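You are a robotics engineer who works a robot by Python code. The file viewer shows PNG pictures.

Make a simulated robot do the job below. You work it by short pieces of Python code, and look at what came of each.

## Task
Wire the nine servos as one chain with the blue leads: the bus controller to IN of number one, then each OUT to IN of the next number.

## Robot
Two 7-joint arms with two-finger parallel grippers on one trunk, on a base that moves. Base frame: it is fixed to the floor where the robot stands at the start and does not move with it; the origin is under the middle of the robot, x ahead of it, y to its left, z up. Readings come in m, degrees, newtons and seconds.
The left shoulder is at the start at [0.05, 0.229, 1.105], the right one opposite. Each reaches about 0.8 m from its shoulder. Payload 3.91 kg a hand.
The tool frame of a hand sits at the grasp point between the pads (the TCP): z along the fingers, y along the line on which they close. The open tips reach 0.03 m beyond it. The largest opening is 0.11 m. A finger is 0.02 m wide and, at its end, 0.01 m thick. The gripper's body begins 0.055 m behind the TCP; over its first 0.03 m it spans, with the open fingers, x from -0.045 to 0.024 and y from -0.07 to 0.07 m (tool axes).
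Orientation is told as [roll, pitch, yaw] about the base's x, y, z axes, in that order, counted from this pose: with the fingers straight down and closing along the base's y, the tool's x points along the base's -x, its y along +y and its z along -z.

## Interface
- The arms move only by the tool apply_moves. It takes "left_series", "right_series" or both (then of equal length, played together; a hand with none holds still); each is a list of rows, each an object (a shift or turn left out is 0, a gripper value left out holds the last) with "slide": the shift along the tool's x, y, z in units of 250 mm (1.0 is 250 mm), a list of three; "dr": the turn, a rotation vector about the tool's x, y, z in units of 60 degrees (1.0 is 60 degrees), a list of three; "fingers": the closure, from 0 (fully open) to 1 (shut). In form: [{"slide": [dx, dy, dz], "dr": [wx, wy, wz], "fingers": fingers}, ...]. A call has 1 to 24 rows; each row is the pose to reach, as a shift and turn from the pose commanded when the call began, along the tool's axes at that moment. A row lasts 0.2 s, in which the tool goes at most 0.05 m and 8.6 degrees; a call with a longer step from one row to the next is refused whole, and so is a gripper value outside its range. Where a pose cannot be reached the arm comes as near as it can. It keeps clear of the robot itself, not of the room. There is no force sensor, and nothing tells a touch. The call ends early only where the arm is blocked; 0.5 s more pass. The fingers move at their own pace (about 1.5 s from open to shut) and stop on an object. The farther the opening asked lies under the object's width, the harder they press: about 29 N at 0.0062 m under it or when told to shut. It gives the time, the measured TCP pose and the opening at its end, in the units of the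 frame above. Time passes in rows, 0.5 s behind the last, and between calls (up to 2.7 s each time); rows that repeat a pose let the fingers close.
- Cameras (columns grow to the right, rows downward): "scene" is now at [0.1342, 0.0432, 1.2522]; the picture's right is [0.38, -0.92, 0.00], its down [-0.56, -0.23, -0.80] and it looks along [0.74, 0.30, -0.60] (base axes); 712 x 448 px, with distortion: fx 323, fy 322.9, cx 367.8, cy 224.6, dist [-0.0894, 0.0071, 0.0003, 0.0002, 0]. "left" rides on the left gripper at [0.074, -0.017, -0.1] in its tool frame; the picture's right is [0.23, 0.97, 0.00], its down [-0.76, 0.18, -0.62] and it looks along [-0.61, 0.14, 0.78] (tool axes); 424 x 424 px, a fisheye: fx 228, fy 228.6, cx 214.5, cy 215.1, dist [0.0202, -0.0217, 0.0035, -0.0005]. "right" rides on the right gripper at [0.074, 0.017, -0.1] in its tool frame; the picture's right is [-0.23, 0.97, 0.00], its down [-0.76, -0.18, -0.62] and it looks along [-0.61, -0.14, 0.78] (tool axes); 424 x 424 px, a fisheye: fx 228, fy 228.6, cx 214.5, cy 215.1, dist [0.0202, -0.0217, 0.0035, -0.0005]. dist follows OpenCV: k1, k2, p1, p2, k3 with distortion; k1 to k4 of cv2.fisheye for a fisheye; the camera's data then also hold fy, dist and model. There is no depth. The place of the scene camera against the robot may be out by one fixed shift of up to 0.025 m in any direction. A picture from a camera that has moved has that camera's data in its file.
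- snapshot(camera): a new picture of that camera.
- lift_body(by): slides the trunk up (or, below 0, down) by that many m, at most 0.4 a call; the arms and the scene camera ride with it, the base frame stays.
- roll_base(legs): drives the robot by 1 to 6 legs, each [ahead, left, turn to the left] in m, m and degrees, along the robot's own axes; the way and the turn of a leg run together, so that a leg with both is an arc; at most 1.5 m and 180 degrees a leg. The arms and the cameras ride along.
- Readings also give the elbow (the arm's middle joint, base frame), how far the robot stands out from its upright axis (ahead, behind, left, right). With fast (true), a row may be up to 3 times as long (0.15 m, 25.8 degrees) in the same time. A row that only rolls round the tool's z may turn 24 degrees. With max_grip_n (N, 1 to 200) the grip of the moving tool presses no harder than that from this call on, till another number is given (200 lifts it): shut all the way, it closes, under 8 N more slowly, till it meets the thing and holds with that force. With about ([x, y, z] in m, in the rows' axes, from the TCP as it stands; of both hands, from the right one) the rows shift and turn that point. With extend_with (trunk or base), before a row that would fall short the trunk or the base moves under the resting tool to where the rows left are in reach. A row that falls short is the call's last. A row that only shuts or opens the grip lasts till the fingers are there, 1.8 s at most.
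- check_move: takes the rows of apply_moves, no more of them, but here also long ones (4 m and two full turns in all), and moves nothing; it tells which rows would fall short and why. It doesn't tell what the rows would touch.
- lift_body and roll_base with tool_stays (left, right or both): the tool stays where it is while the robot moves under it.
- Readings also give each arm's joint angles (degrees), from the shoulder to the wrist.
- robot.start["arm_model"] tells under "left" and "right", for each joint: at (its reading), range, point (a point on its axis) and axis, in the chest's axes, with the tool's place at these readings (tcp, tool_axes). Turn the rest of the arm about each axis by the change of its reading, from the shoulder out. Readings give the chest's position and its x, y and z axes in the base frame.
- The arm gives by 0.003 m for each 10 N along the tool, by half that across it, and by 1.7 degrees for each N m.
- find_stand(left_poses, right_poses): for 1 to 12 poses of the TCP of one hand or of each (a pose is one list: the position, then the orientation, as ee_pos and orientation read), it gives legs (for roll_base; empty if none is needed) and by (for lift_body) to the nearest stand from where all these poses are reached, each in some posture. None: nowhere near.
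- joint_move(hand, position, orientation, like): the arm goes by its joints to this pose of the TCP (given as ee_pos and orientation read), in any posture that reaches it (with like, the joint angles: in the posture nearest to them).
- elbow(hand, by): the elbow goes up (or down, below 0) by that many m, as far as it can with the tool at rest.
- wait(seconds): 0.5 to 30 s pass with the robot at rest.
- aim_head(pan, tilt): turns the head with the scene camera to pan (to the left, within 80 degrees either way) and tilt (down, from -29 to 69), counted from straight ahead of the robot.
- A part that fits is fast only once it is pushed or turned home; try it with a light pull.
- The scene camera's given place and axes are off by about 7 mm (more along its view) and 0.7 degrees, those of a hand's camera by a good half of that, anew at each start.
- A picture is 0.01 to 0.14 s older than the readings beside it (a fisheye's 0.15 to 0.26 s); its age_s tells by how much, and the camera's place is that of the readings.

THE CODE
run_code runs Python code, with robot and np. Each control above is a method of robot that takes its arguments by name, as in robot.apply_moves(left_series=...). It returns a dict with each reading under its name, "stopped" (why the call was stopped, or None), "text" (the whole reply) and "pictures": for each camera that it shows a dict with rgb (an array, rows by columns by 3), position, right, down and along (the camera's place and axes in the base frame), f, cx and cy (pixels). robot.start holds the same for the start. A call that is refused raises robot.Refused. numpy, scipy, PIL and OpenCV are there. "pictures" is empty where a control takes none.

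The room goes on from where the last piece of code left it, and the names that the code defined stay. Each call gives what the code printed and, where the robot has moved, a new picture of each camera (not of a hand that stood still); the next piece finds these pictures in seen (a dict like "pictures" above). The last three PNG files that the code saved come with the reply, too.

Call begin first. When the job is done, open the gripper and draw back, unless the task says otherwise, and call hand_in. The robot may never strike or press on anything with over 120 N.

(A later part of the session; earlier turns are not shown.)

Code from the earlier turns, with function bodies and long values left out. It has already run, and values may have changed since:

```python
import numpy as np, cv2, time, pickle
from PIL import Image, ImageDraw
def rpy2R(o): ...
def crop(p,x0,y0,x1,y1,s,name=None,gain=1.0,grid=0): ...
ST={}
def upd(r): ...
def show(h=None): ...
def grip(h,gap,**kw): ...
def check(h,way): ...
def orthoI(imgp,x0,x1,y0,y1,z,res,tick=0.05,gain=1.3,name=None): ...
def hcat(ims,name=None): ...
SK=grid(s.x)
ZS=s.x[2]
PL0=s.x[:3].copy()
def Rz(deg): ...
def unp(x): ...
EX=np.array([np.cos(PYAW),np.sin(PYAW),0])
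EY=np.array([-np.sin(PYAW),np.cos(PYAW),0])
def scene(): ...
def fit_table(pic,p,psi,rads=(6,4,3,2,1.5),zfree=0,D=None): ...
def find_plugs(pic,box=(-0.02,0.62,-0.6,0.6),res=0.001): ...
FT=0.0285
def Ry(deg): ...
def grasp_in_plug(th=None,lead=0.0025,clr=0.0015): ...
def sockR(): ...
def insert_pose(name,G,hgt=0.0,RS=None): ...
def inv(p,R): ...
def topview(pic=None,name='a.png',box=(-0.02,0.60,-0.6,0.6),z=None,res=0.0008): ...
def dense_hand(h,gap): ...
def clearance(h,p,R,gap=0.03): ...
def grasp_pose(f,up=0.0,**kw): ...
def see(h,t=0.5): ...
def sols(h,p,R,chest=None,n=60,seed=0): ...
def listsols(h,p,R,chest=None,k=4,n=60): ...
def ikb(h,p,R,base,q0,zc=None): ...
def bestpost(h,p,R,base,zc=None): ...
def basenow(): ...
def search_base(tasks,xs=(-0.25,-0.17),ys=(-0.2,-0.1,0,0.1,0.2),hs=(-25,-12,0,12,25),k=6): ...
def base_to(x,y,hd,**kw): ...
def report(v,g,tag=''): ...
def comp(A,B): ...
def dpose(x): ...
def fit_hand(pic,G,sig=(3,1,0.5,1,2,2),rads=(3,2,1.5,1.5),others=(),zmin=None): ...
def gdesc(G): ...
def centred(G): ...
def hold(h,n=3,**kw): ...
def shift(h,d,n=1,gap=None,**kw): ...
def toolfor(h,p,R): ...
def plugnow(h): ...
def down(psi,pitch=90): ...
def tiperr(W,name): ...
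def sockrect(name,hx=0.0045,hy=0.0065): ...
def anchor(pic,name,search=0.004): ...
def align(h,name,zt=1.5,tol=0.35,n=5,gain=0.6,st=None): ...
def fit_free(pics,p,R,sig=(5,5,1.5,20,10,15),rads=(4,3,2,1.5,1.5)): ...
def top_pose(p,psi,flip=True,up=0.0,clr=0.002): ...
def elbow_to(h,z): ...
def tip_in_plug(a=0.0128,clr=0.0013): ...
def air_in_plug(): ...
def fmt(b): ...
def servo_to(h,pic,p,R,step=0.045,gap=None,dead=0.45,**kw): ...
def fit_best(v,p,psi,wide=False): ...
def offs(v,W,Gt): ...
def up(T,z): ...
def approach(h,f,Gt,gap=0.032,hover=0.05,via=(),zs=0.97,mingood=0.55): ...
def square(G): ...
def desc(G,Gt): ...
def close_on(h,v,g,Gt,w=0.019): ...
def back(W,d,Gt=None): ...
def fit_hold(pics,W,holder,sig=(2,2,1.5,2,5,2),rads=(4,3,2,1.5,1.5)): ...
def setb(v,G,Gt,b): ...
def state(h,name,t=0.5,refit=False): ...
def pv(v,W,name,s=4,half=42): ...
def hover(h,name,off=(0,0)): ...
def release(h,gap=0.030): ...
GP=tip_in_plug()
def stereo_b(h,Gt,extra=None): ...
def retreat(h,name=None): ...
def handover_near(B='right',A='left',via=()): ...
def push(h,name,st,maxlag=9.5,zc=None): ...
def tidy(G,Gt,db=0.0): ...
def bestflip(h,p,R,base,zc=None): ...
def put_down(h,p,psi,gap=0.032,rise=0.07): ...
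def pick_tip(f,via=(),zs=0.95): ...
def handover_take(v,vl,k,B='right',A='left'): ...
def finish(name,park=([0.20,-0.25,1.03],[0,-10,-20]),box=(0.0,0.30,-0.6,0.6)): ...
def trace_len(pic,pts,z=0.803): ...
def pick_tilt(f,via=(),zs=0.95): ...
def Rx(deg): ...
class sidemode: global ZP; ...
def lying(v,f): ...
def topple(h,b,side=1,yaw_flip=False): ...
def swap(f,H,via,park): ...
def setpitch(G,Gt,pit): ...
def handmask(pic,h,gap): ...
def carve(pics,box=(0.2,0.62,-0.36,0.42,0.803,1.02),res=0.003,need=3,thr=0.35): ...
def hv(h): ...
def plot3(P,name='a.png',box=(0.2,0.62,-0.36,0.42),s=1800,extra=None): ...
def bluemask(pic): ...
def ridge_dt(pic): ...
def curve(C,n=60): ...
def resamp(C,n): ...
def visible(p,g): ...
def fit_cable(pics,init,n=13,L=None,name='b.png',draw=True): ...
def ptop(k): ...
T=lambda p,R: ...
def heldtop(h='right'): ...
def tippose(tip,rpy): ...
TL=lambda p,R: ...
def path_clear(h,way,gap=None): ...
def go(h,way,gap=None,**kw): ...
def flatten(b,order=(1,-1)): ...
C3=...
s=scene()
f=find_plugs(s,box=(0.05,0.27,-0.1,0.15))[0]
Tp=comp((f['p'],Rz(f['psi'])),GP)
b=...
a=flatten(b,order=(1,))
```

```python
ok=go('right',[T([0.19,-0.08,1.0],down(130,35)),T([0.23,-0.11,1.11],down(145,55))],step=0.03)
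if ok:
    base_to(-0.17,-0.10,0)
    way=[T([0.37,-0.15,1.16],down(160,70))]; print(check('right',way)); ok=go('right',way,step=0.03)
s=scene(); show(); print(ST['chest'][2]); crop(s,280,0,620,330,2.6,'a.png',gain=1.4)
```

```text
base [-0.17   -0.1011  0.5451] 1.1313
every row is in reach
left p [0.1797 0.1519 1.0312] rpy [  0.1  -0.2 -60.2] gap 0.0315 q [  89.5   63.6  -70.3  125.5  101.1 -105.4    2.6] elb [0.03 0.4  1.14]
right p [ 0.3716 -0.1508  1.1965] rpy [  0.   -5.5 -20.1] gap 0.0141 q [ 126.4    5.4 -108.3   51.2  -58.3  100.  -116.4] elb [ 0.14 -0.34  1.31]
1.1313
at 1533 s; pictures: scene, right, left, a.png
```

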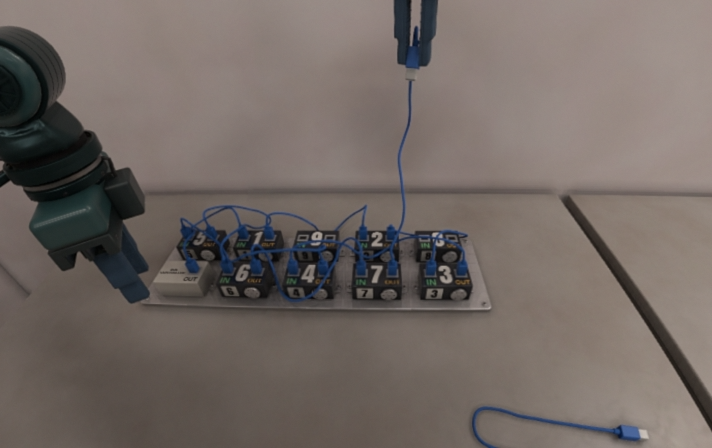

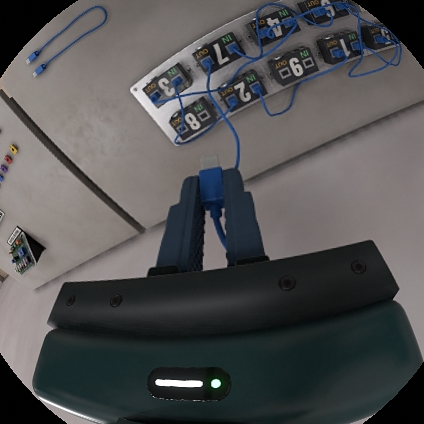

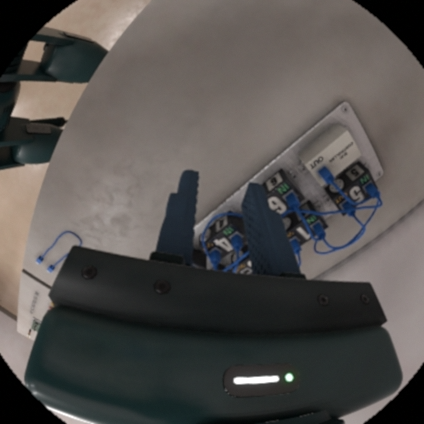

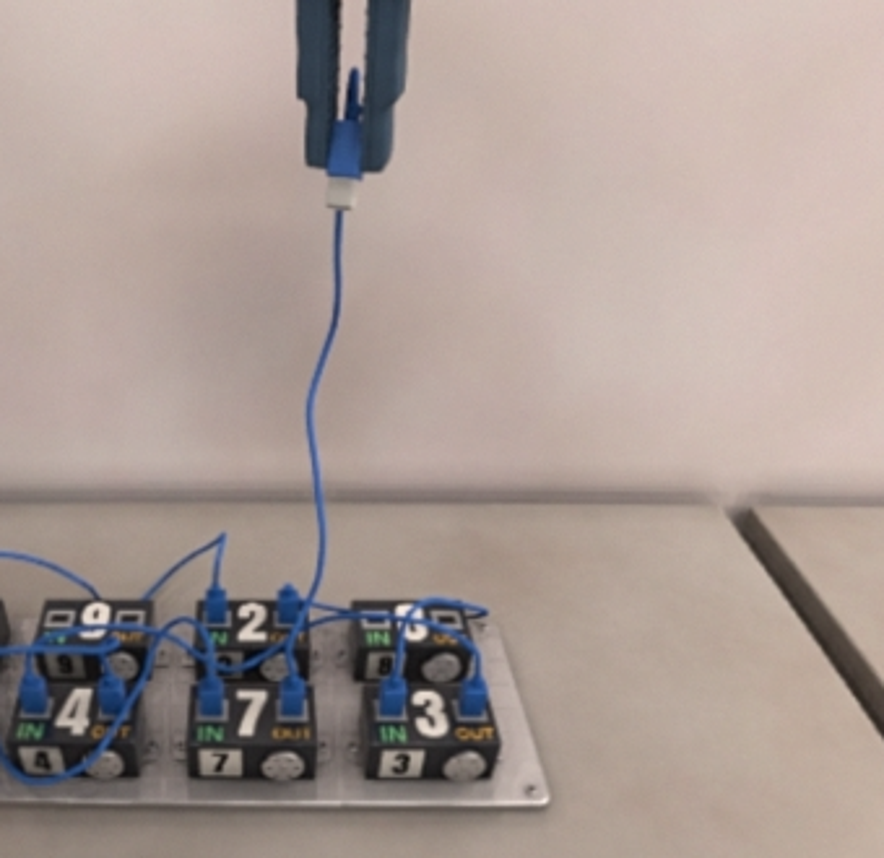

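```python
way=[T([0.48,-0.15,1.10],down(175,90)),T([0.56,-0.15,1.0],down(179,95)),T([0.56,-0.145,0.93],down(179,95))]; print(check('right',way))
ok=go('right',way,step=0.03); s=scene(); I1=crop(s,260,100,580,330,2.6,gain=1.4)
if ok: ok=go('right',[T([0.52,-0.17,0.96],down(179,92)),T([0.432,-0.195,0.945],down(179,90))],step=0.025)
v=hv('right'); s=scene(); show(); hcat([I1,crop(v,0,0,424,290,2,gain=1.4)],'a.png')
```

```text
every row is in reach
left p [0.1798 0.1523 1.0311] rpy [  0.1  -0.2 -60.2] gap 0.0315 q [  89.6   63.6  -70.2  125.4  101.3 -105.6    2.6] elb [0.03 0.4  1.14]
right p [ 0.4218 -0.1942  0.9802] rpy [  0.3 -25.3  -1.7] gap 0.0141 q [ 115.9   18.7 -124.8   84.6  -86.    56.3 -113.5] elb [ 0.16 -0.41  1.25]
at 1540 s; pictures: scene, right, a.png
```

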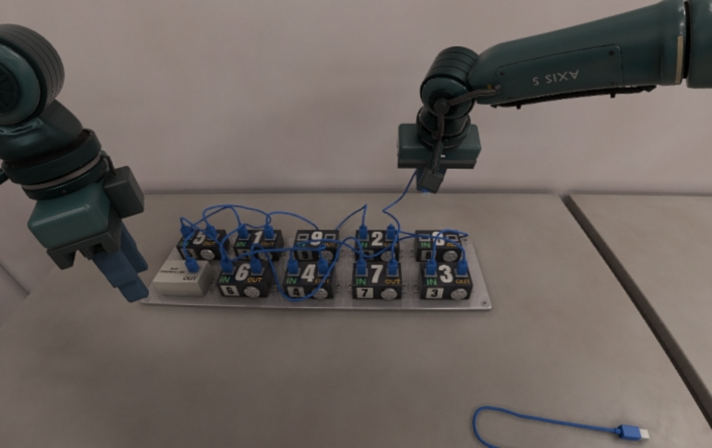

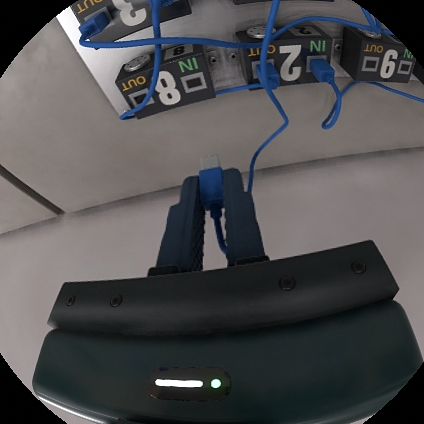

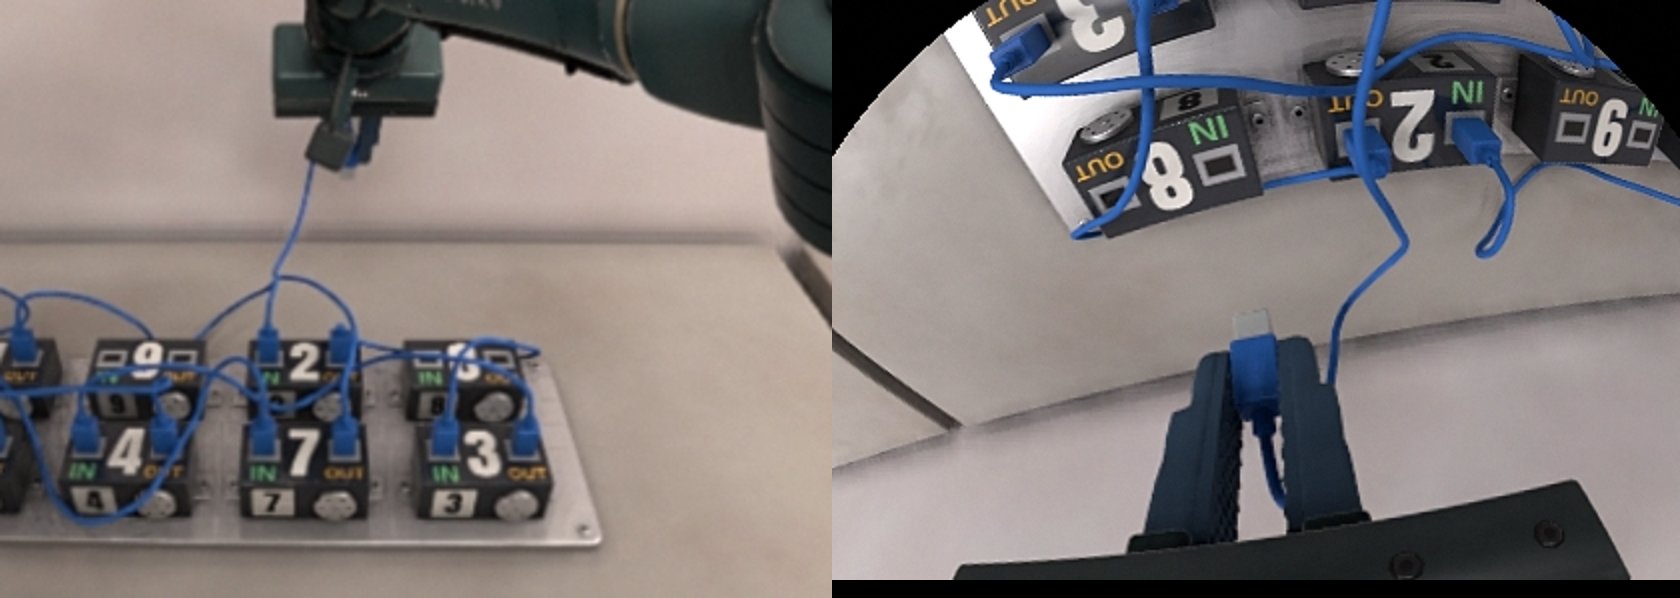

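```python
ok=go('right',[T([0.428,-0.196,0.905],sockR()),T(SK['8i']+[0.001,0,0.032],sockR())],step=0.012)
print(ok); st=hover('right','8i'); v,W,e=st
hcat([pv(v,W,'8i').resize((672,672),Image.BICUBIC),crop(v,90,50,330,290,2.8,gain=1.4)],'a.png')
```

```text
True
  loc 3 tip [ 0.22  0.36 11.12] [-0.29  0.17  0.01] gap 0.0141  slip 0.00 good 0.48
  loc 4 tip [-0.48 -0.35  3.37] [-0.31  0.11  0.02] gap 0.0141  slip -0.01 good 0.35
at 1546 s; pictures: scene, right, a.png
```

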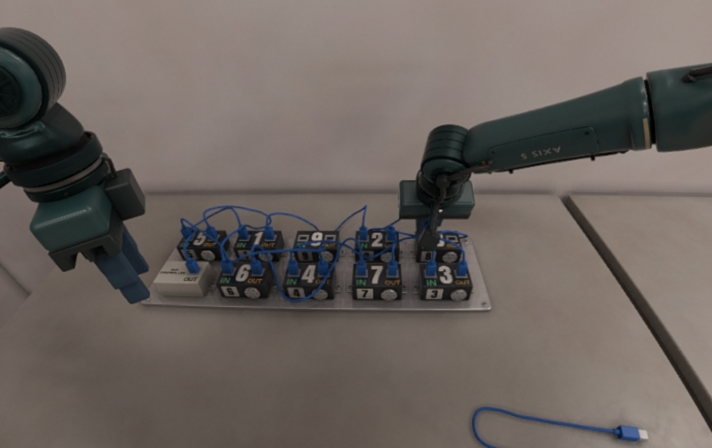

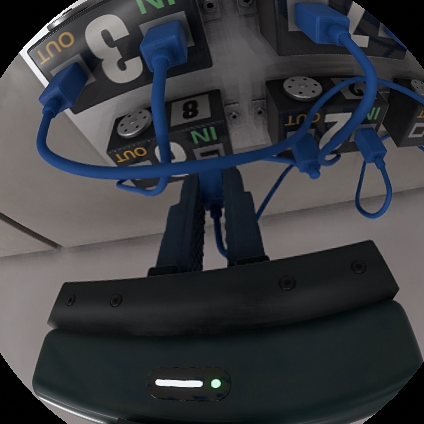

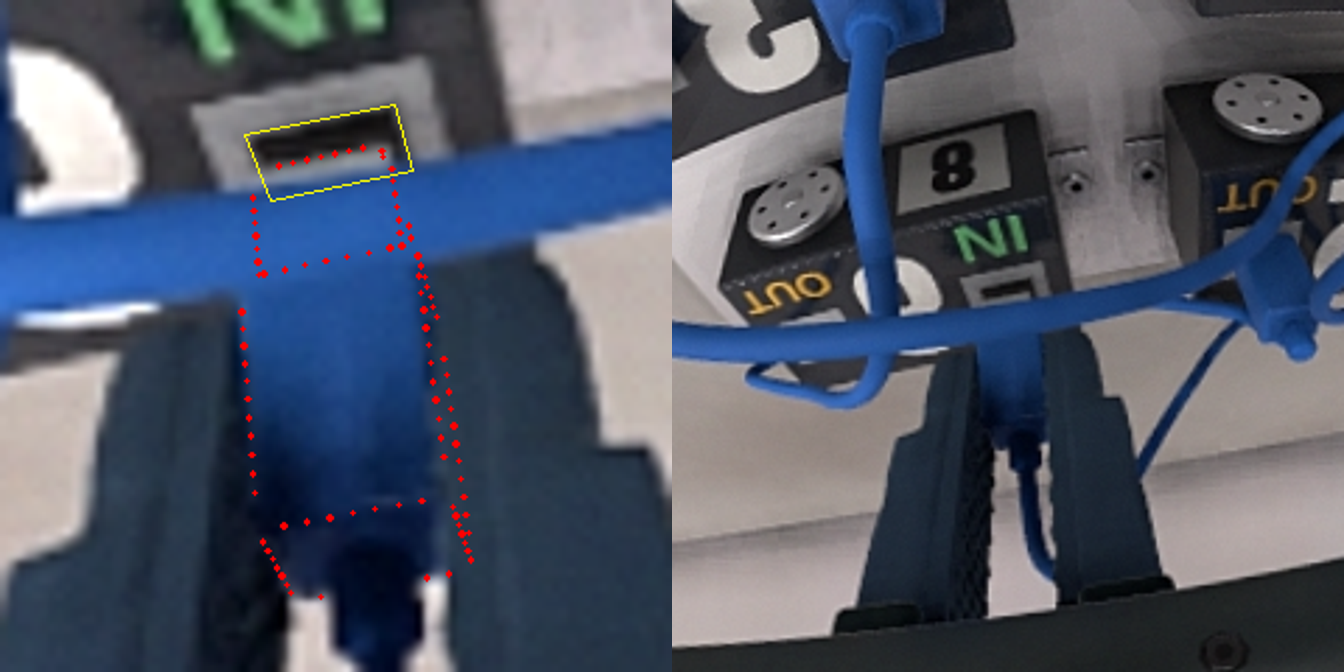

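```python
ok=push('right','8i',st); print(ok); v=see('right'); crop(v,90,50,330,290,3,'b.png',gain=1.6)
```

```text
loc 4 tip [ 0.23 -0.25 -3.26] [-0.25 -0.02  0.05] gap 0.0141  slip -0.15 good 0.40
  loc 7 tip [ 0.25 -0.33 -6.87] [-0.11 -0.12  0.1 ] gap 0.0141  slip -0.12 good 0.58
  loc 7 tip [ 0.24 -0.32 -8.45] [-0.19 -0.29  0.06] gap 0.0141  slip -0.08 good 0.74
  loc 6 tip [  0.31  -0.15 -11.85] [-0.29 -0.32  0.06] gap 0.0141  slip -0.06 good 0.59
  loc 7 tip [  0.25  -0.1  -13.15] [-0.2  -0.32  0.09] gap 0.0141  slip 0.00 good 0.45
  loc 7 tip [  0.3   -0.12 -13.2 ] [-0.17 -0.47  0.07] gap 0.0141  slip 0.00 good 0.40
lag 8.7 depth -13.2 home True
  loc 7 tip [  0.21  -0.15 -13.17] [-0.05  0.26  0.19] gap 0.0141  slip 0.00 good 0.40
holds under a light pull True
True
at 1556 s; pictures: scene, right, a.png, b.png
```

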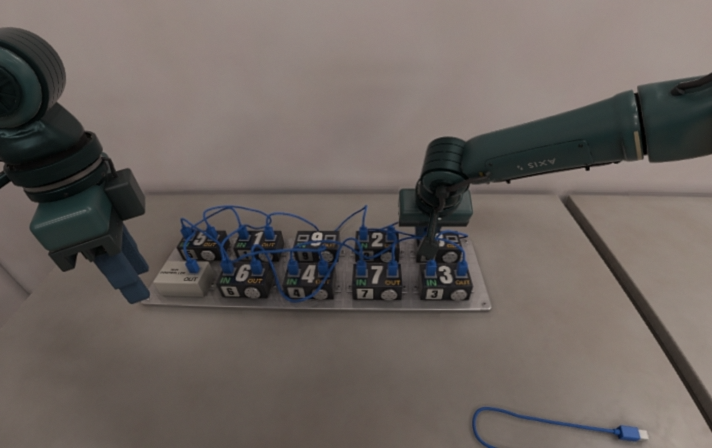

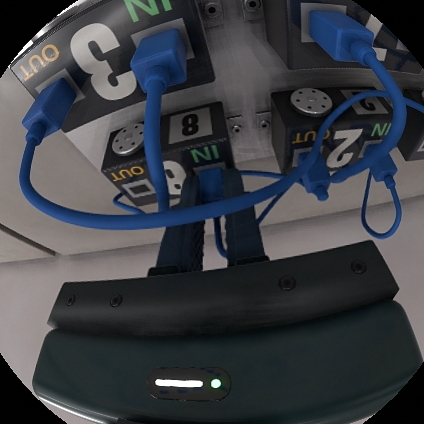

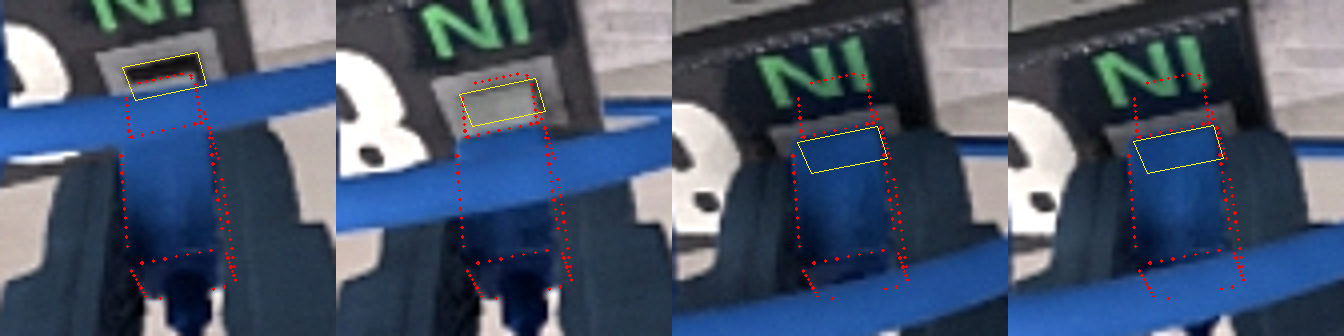

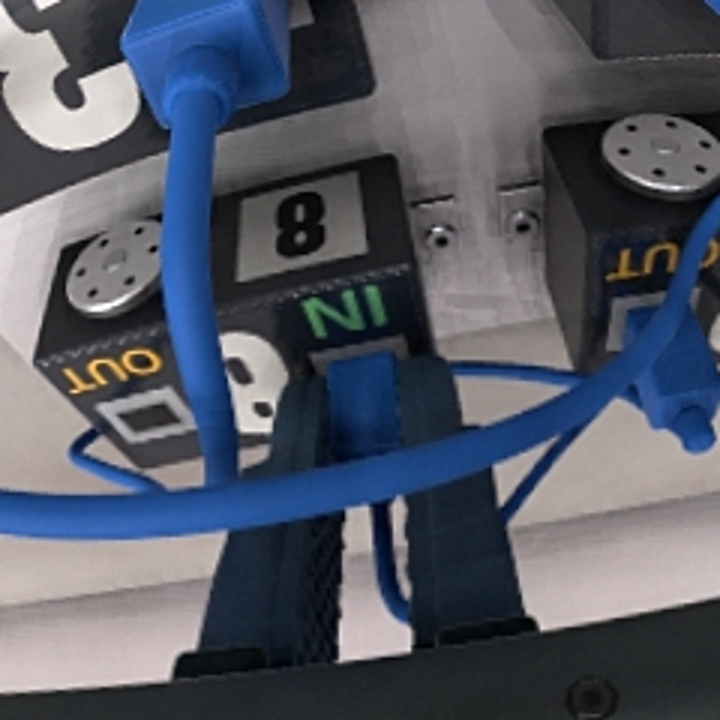

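```python
def drawout():
    grip('right',0.026); z=ST['right']['R'][:,2].copy()
    shift('right',-z*0.035,4); v1=see('right'); shift('right',-z*0.05,3); v2=hv('right'); shift('right',-z*0.05,3); return v1,v2
v1,v2=drawout(); V=[v2]
for p,r in (([0.40,-0.22,1.02],[0,15,-30]),([0.42,-0.33,0.99],[0,10,-70]),([0.22,-0.36,1.03],[0,-10,-10])):
    if go('right',[(p,r)],gap=0.09): V.append(hv('right'))
V.append(scene()); print([v['loc'] for v in V])
C3=fit_cable(V,C3,n=17,L=0.39,name='a.png')
hcat([crop(v,60,0,360,260,2.3,gain=1.5) for v in V[1:3]],'c.png'); show()
```

```text
[15, 17, 5, 10, 29]
len 0.39
[[0.332, -0.198, 0.88], [0.348, -0.202, 0.899], [0.368, -0.209, 0.897], [0.387, -0.221, 0.89], [0.404, -0.236, 0.878], [0.417, -0.253, 0.864], [0.426, -0.271, 0.852], [0.437, -0.286, 0.838], [0.452, -0.286, 0.824], [0.464, -0.272, 0.809], [0.466, -0.248, 0.808], [0.463, -0.223, 0.811], [0.456, -0.2, 0.818], [0.448, -0.178, 0.829], [0.441, -0.16, 0.844], [0.429, -0.141, 0.859], [0.422, -0.135, 0.88]]
left p [0.1791 0.1519 1.0305] rpy [  0.1  -0.2 -60.2] gap 0.0315 q [  89.6   63.6  -70.3  125.5  101.2 -105.5    2.6] elb [0.03 0.4  1.13]
right p [ 0.2191 -0.3617  1.0321] rpy [  0.2  -9.8 -10.2] gap 0.0903 q [ 134.4   62.8 -122.4  124.9  -78.9   82.2 -112.6] elb [ 0.   -0.59  1.23]
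at 1570 s; pictures: scene, right, c.png
```

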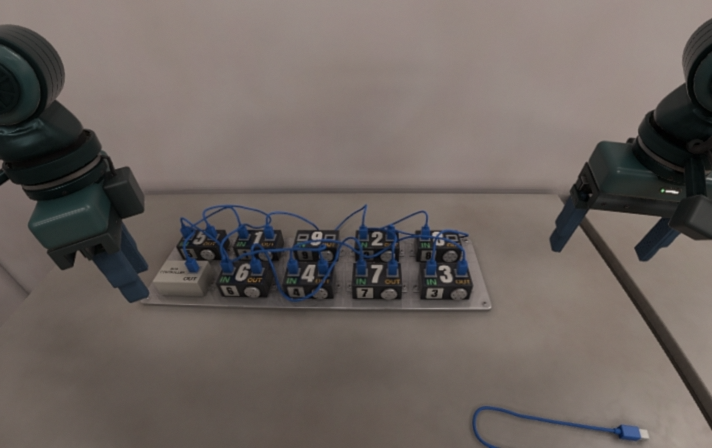

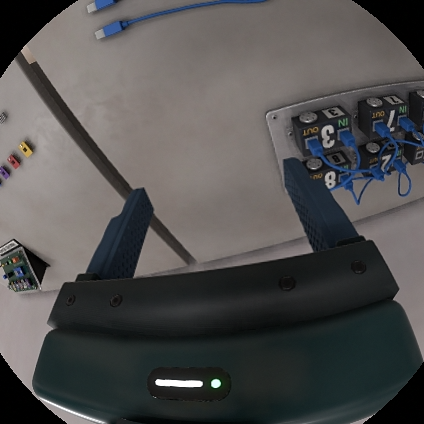

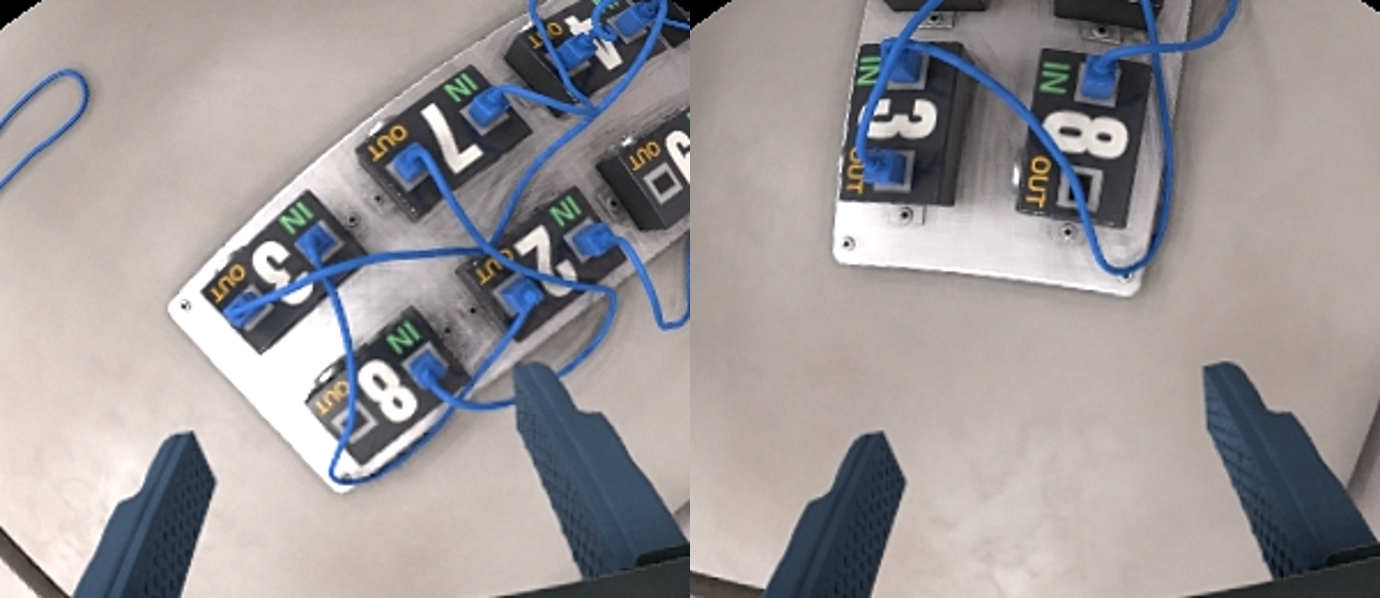

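```python
R=rpy2R([0,0,-90]); G=np.array([0.466,-0.250])
ok=go('right',[([0.40,-0.30,1.02],[0,0,-50]),(np.r_[G,0.96],R),(np.r_[G,0.90],R)],gap=0.024,step=0.03); v=see('right'); print(ok,v['loc'])
I=orthoI(v,0.39,0.51,-0.32,-0.17,0.808,0.00025,tick=0.02,gain=1.5); hcat([I,crop(v,90,20,330,260,2,gain=1.5)],'a.png'); print(PL0,EX,EY); show()
```

```text
True 3
[0.3362 0.0084 0.8464] [ 0.9998 -0.0187  0.    ] [0.0187 0.9998 0.    ]
left p [0.1791 0.152  1.0304] rpy [  0.1  -0.2 -60.2] gap 0.0315 q [  89.2   63.7  -70.5  125.7  100.8 -105.1    2.5] elb [0.03 0.4  1.14]
right p [ 0.4655 -0.2499  0.9   ] rpy [  0.4   0.1 -89.8] gap 0.0235 q [  95.8    9.1 -121.8   38.8  -61.8   75.6  -65. ] elb [ 0.19 -0.36  1.15]
at 1575 s; pictures: scene, right, a.png
```

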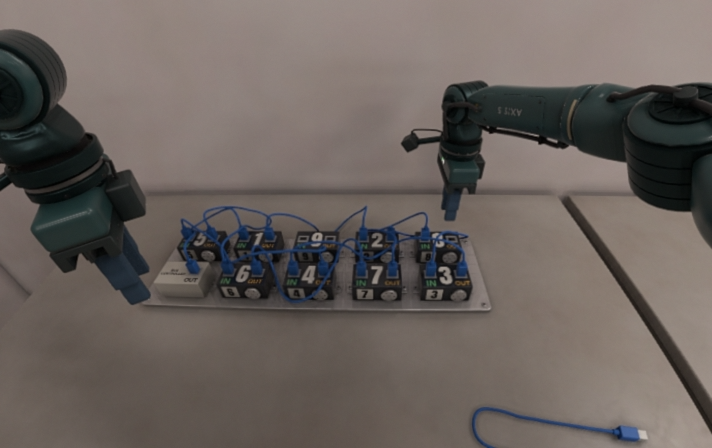

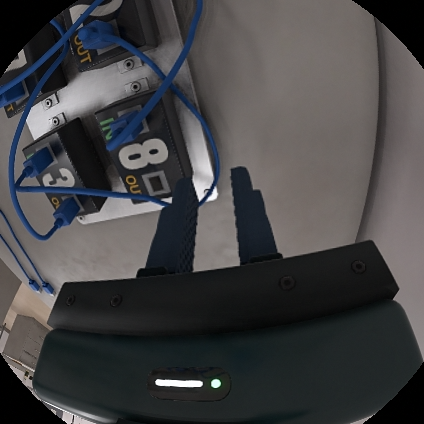

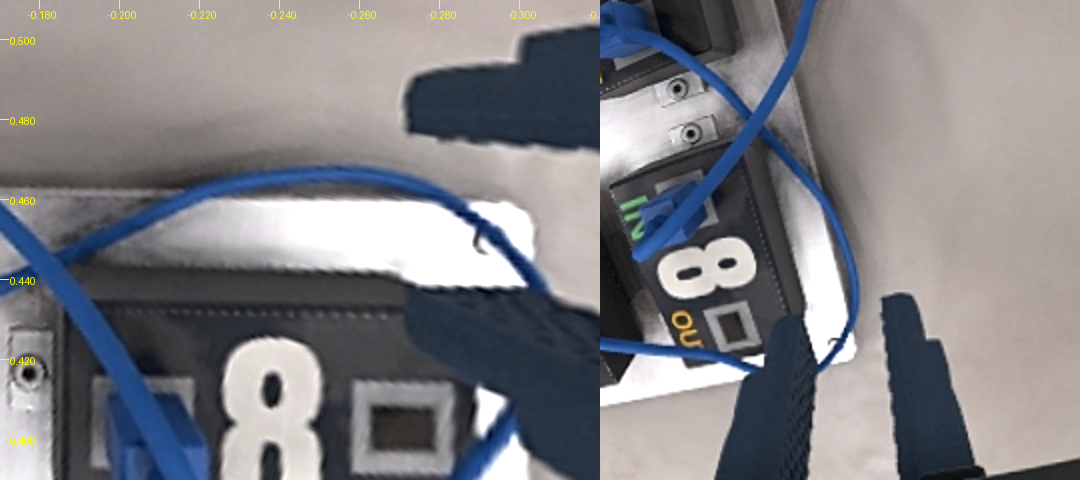

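```python
R=rpy2R([0,0,-55]); G=np.array([0.417,-0.253])
ok=go('right',[([0.45,-0.25,0.94],[0,0,-80]),(np.r_[G,0.935],R)],gap=0.024,step=0.02); v=see('right'); print(ok,v['loc']); ims=[crop(v,90,50,330,290,2,gain=1.5)]
servo_to('right',v,np.r_[G,0.90],R,step=0.01); v=see('right'); servo_to('right',v,np.r_[G,ZS+0.0035+FT],R,step=0.006); v=see('right'); print(v['loc'],v['Tp'],clearance('right',v['Tp'],v['TR'],0.024)); ims.append(crop(v,90,50,330,290,2,gain=1.5))
hcat(ims,'a.png')
```

```text
True 4
2 [ 0.4164 -0.2526  0.8794] [0.0045 0.0879 0.1132]
at 1581 s; pictures: scene, right, a.png
```

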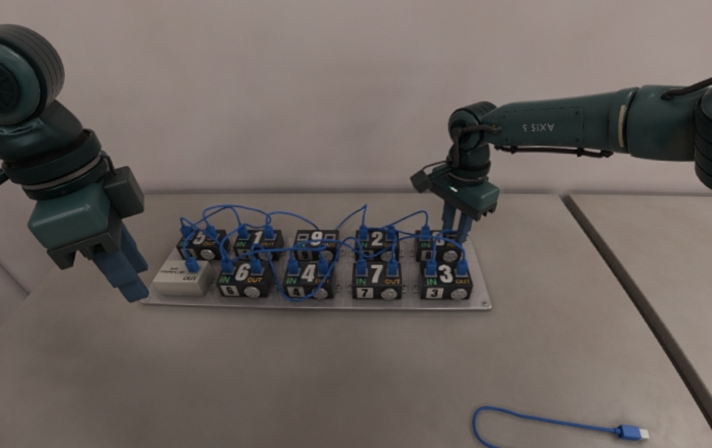

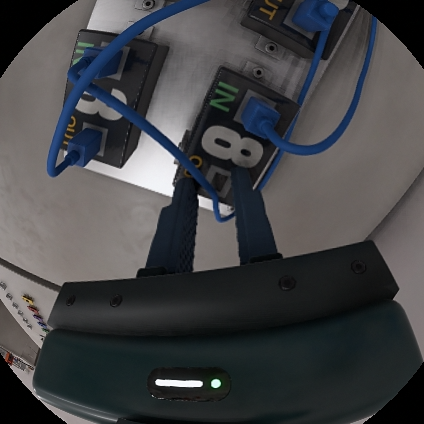

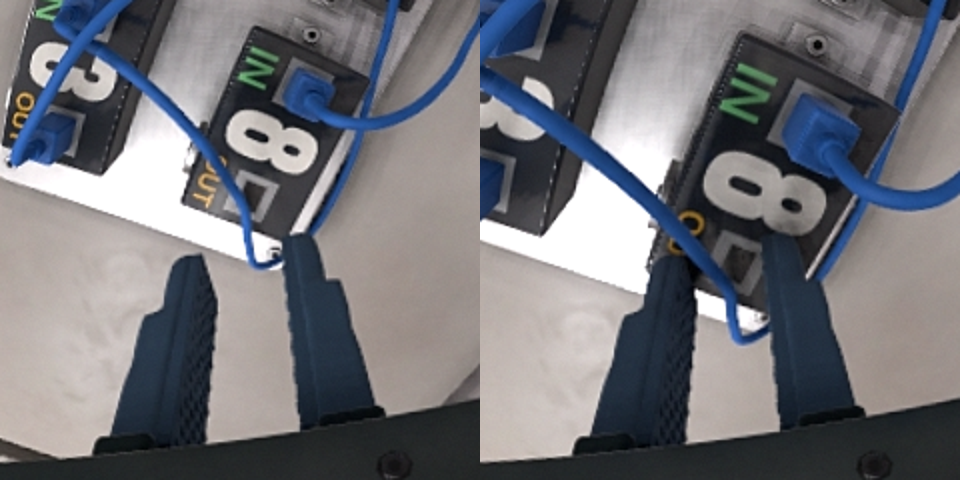

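```python
grip('right',0.008); grip('right',0.0005); print(ST['right']['gap'])
def gp(p,rpy): R=rpy2R(rpy); return np.array(p)-R[:,2]*0.0154,R
ok=go('right',[gp([0.418,-0.248,0.89],[0,-15,-50]),gp([0.423,-0.232,0.922],[0,-42,-30])],step=0.008,astep=4); print(ok,ST['right']['gap'])
v=see('right'); s=scene(); hcat([crop(v,40,20,380,290,2,gain=1.5),crop(s,330,130,560,320,3,gain=1.4)],'a.png')
```

```text
0.0031
True 0.0031
at 1586 s; pictures: scene, right, a.png
```

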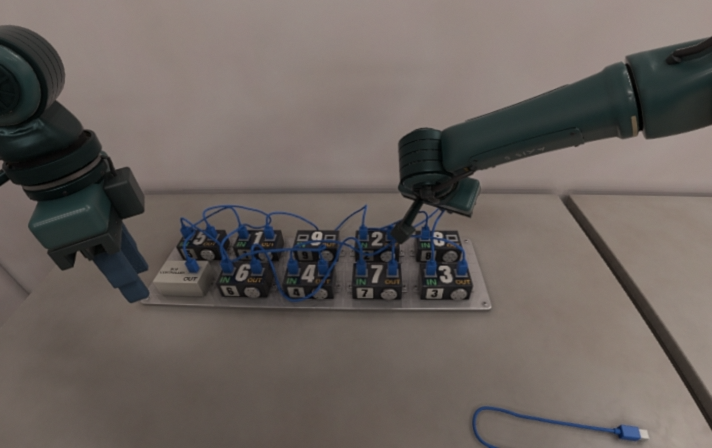

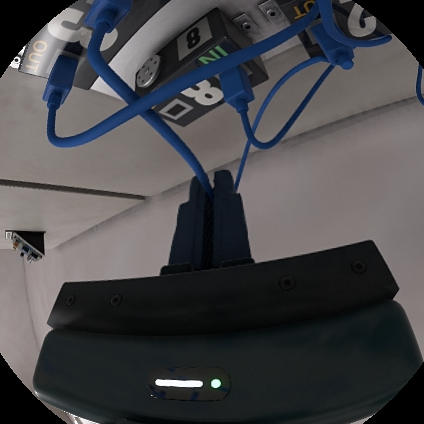

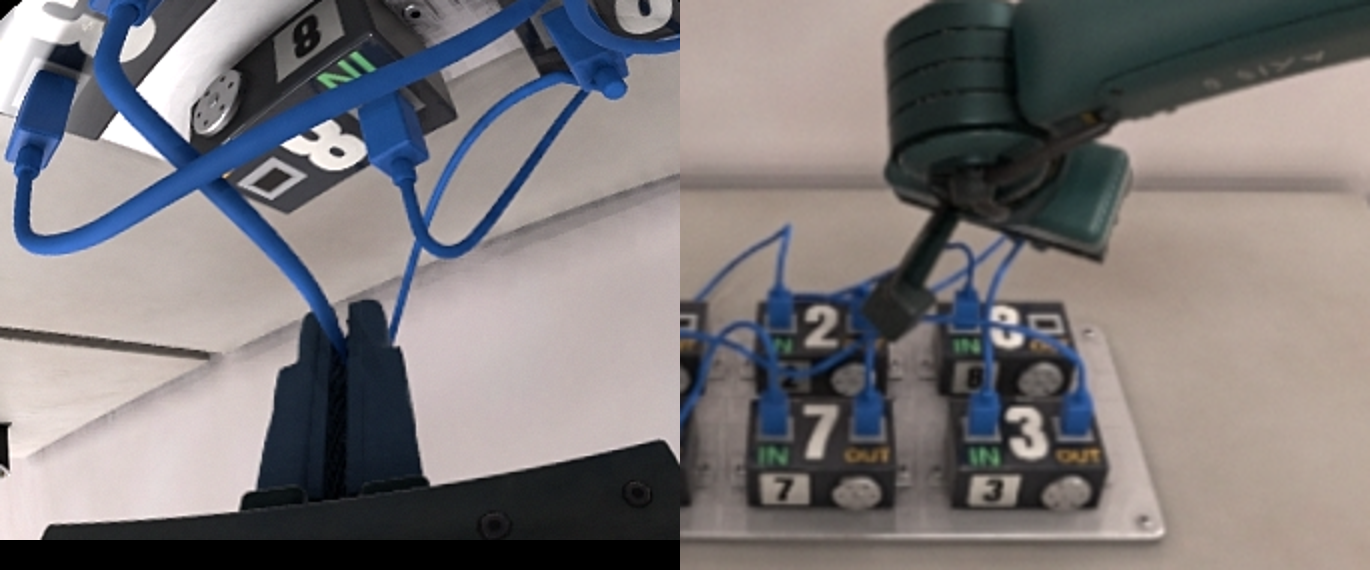

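```python
ok=go('right',[gp([0.412,-0.195,0.945],[0,-45,0])],step=0.008,astep=4); print(ok,ST['right']['gap']); upd(robot.wait(seconds=1))
ok=go('right',[gp([0.42,-0.215,0.925],[0,-35,-15])],step=0.01,astep=4)
grip('right',0.02); z=ST['right']['R'][:,2].copy(); shift('right',-z*0.04+[0,0,0.02],4); V=[hv('right')]
for p,r in (([0.40,-0.22,1.03],[0,15,-30]),([0.42,-0.33,1.0],[0,10,-70]),([0.22,-0.36,1.03],[0,-10,-10])):
    if go('right',[(p,r)],gap=0.09): V.append(hv('right'))
V.append(scene()); print([v['loc'] for v in V])
C3b=C3.copy(); C3b[3:12]+=np.array([0.005,0.012,0.02])
C3b=fit_cable(V,C3b,n=17,L=0.39,name='a.png')
hcat([crop(v,60,0,360,260,2.3,gain=1.5) for v in V[1:3]],'c.png'); show()
```

```text
True 0.0031
[7, 17, 5, 9, 34]
len 0.391
[[0.332, -0.198, 0.88], [0.343, -0.201, 0.898], [0.36, -0.206, 0.899], [0.379, -0.216, 0.894], [0.395, -0.228, 0.884], [0.411, -0.244, 0.87], [0.423, -0.265, 0.856], [0.434, -0.284, 0.841], [0.451, -0.287, 0.823], [0.463, -0.266, 0.813], [0.464, -0.239, 0.81], [0.46, -0.212, 0.811], [0.453, -0.189, 0.815], [0.446, -0.172, 0.828], [0.44, -0.157, 0.844], [0.429, -0.142, 0.859], [0.422, -0.135, 0.88]]
left p [0.1791 0.152  1.0304] rpy [  0.1  -0.2 -60.2] gap 0.0315 q [  89.3   63.7  -70.4  125.6  100.9 -105.3    2.5] elb [0.03 0.4  1.13]
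right p [ 0.222  -0.3567  1.0285] rpy [  0.1  -9.9 -10.5] gap 0.0898 q [ 124.7   63.6 -112.2  124.6  -81.8   85.9 -110.8] elb [ 0.02 -0.6   1.21]
at 1600 s; pictures: scene, right, c.png
```

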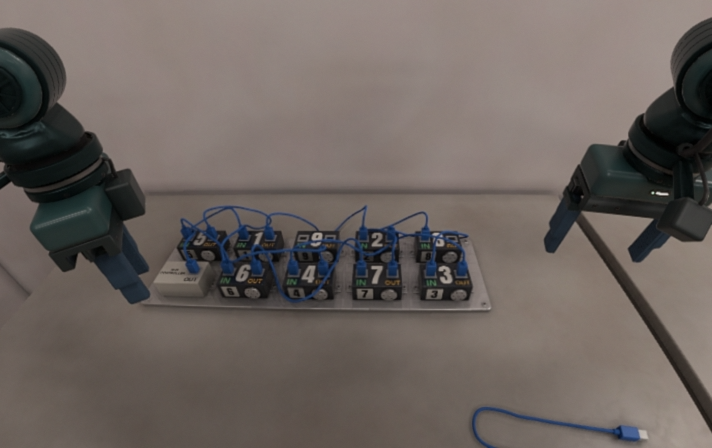

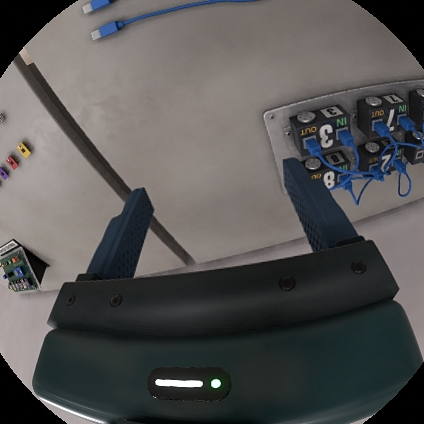

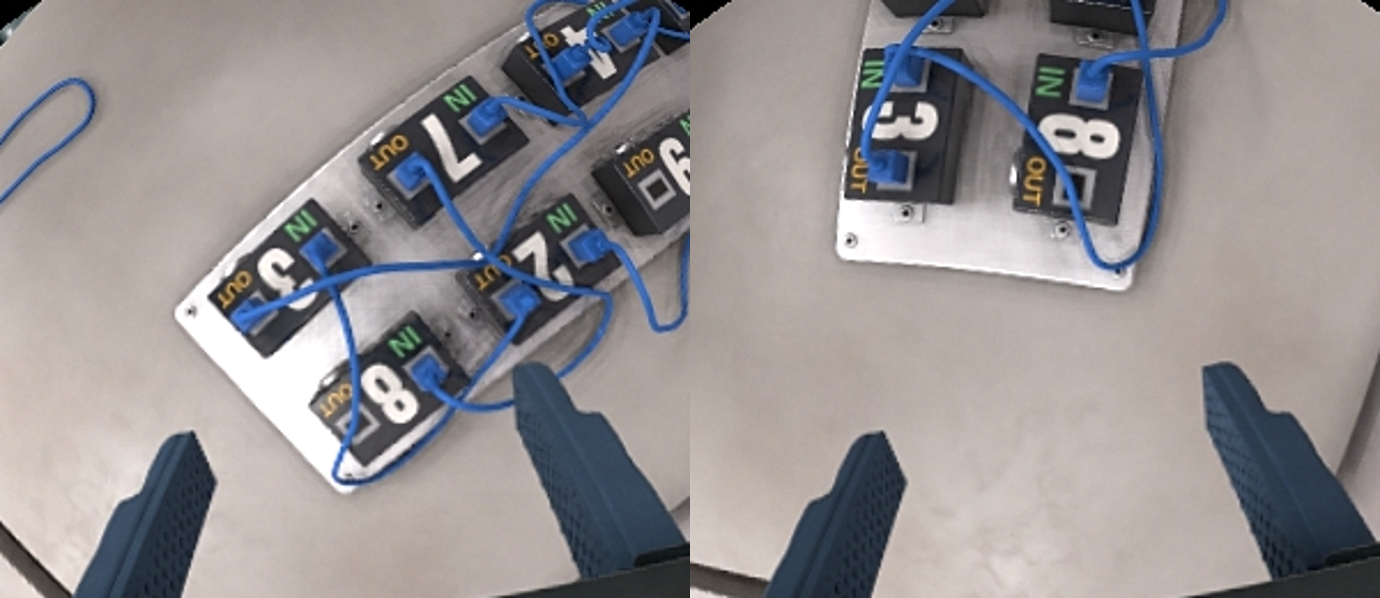

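```python
R=rpy2R([0,0,-55]); G=np.array([0.4185,-0.256])
ok=go('right',[([0.36,-0.29,1.0],[0,0,-40]),(np.r_[G,0.935],R)],gap=0.024,step=0.03); v=see('right'); print(ok,v['loc'])
servo_to('right',v,np.r_[G,0.90],R,step=0.01); v=see('right'); servo_to('right',v,np.r_[G,ZS+0.0035+FT],R,step=0.006); v=see('right'); print(v['loc'],v['Tp']); ims=[crop(v,40,20,380,290,1.5,gain=1.5)]
grip('right',0.008); grip('right',0.0005); print(ST['right']['gap'])
if 0.0025<ST['right']['gap']<0.004:
    ok=go('right',[gp([0.418,-0.248,0.89],[0,-15,-50]),gp([0.42,-0.228,0.925],[0,-35,-25]),gp([0.415,-0.185,0.94],[0,-35,5]),gp([0.42,-0.165,0.925],[0,-20,15])],step=0.008,astep=4)
    v=see('right'); ims.append(crop(v,40,20,380,290,1.5,gain=1.5)); s=scene(); ims.append(crop(s,330,130,560,320,2.2,gain=1.4))
hcat(ims,'a.png'); show()
```

```text
True 3
2 [ 0.418  -0.2563  0.8786]
0.0032
left p [0.1791 0.152  1.0304] rpy [  0.1  -0.2 -60.2] gap 0.0315 q [  89.5   63.6  -70.3  125.5  101.1 -105.4    2.6] elb [0.03 0.4  1.13]
right p [ 0.4137 -0.1665  0.9372] rpy [ -0.1 -20.   15.4] gap 0.003 q [ 106.2   18.6 -117.5   80.4  -85.5   57.1 -133.3] elb [ 0.17 -0.4   1.2 ]
at 1615 s; pictures: scene, right, a.png
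```

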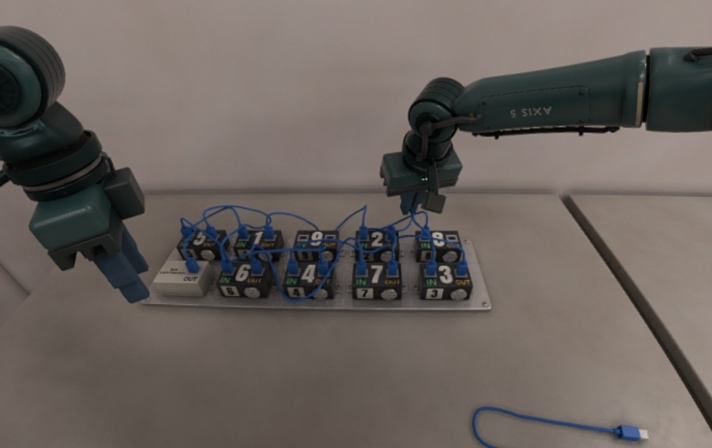

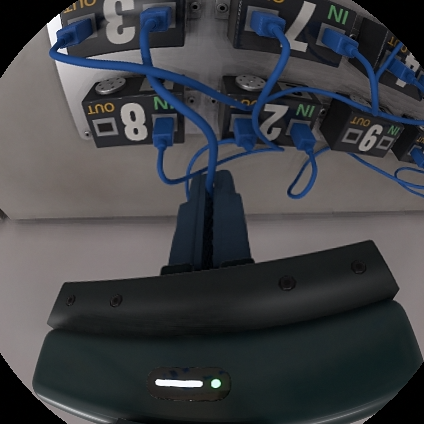

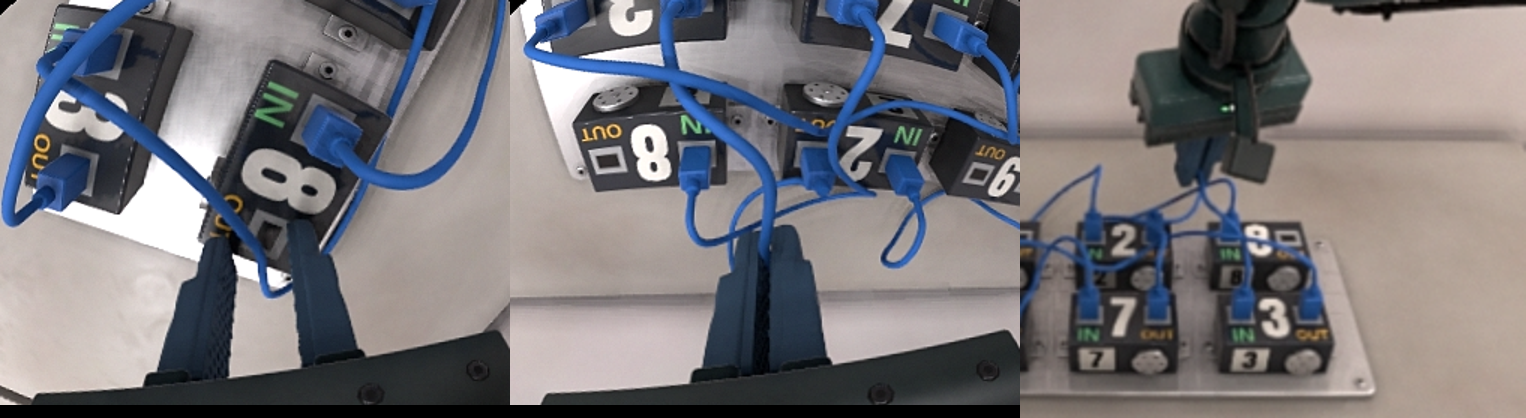

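```python
ok=go('right',[gp([0.418,-0.168,0.89],[0,-10,8]),gp([0.416,-0.170,0.864],[0,-3,5])],step=0.008,astep=4); v=see('right'); ims=[crop(v,40,20,380,290,1.7,gain=1.5)]
grip('right',0.011); upd(robot.wait(seconds=0.5)); shift('right',[-0.005,0,0.09],8); V=[hv('right')]; ims.append(crop(V[0],40,20,380,290,1.7,gain=1.5))
for p,r in (([0.40,-0.22,1.03],[0,15,-30]),([0.22,-0.36,1.03],[0,-10,-10])):
    if go('right',[(p,r)],gap=0.09): V.append(hv('right'))
ims.append(crop(V[1],60,0,360,260,1.77,gain=1.5)); hcat(ims,'a.png')
```

```text
at 1626 s; pictures: scene, right, a.png
```

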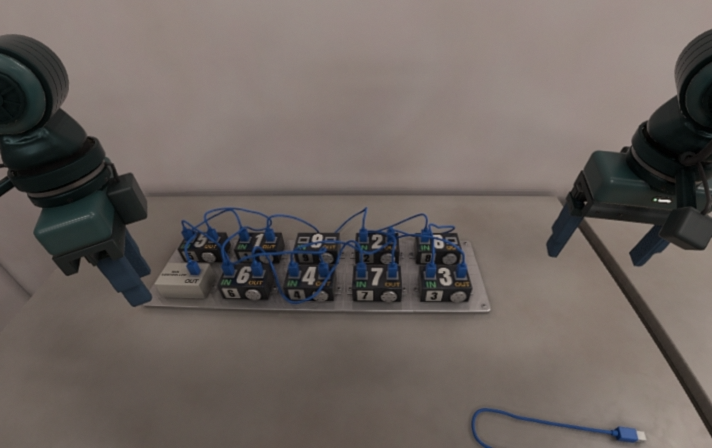

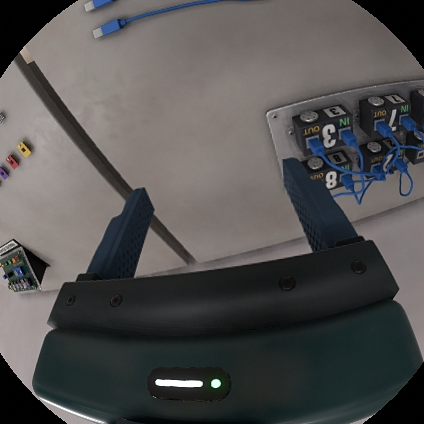

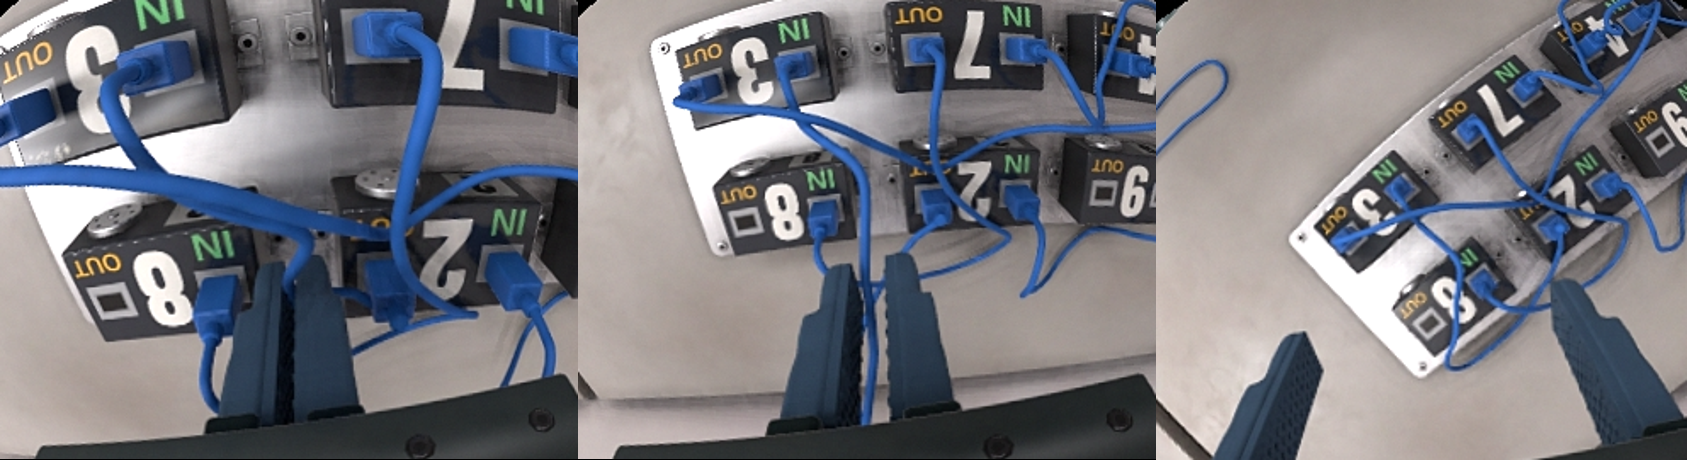

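```python
V=V[1:]
for p,r in (([0.42,-0.33,1.0],[0,10,-70]),([0.33,-0.26,0.99],[0,-5,0]),([0.22,-0.36,1.03],[0,-10,-10])):
    if go('right',[(p,r)],gap=0.09): V.append(hv('right'))
V=V[:-1]+[scene()]
C3b=fit_cable(V,[ptop('3i'),(0.345,-0.2,0.898),(0.38,-0.2,0.89),(0.42,-0.225,0.865),(0.45,-0.25,0.845),(0.485,-0.26,0.82),(0.485,-0.22,0.81),(0.46,-0.18,0.82),(0.44,-0.155,0.844),ptop('2o')],n=17,L=0.39,name='a.png')
hcat([crop(v,60,0,360,260,2.3,gain=1.5) for v in V[2:4]],'c.png')
```

```text
len 0.388
[[0.332, -0.198, 0.88], [0.344, -0.199, 0.901], [0.367, -0.2, 0.903], [0.392, -0.199, 0.908], [0.408, -0.212, 0.894], [0.422, -0.226, 0.878], [0.437, -0.242, 0.866], [0.448, -0.259, 0.856], [0.462, -0.264, 0.84], [0.473, -0.253, 0.825], [0.475, -0.231, 0.819], [0.476, -0.209, 0.812], [0.468, -0.187, 0.823], [0.458, -0.164, 0.826], [0.447, -0.152, 0.848], [0.431, -0.137, 0.861], [0.422, -0.135, 0.88]]
at 1633 s; pictures: scene, c.png
```

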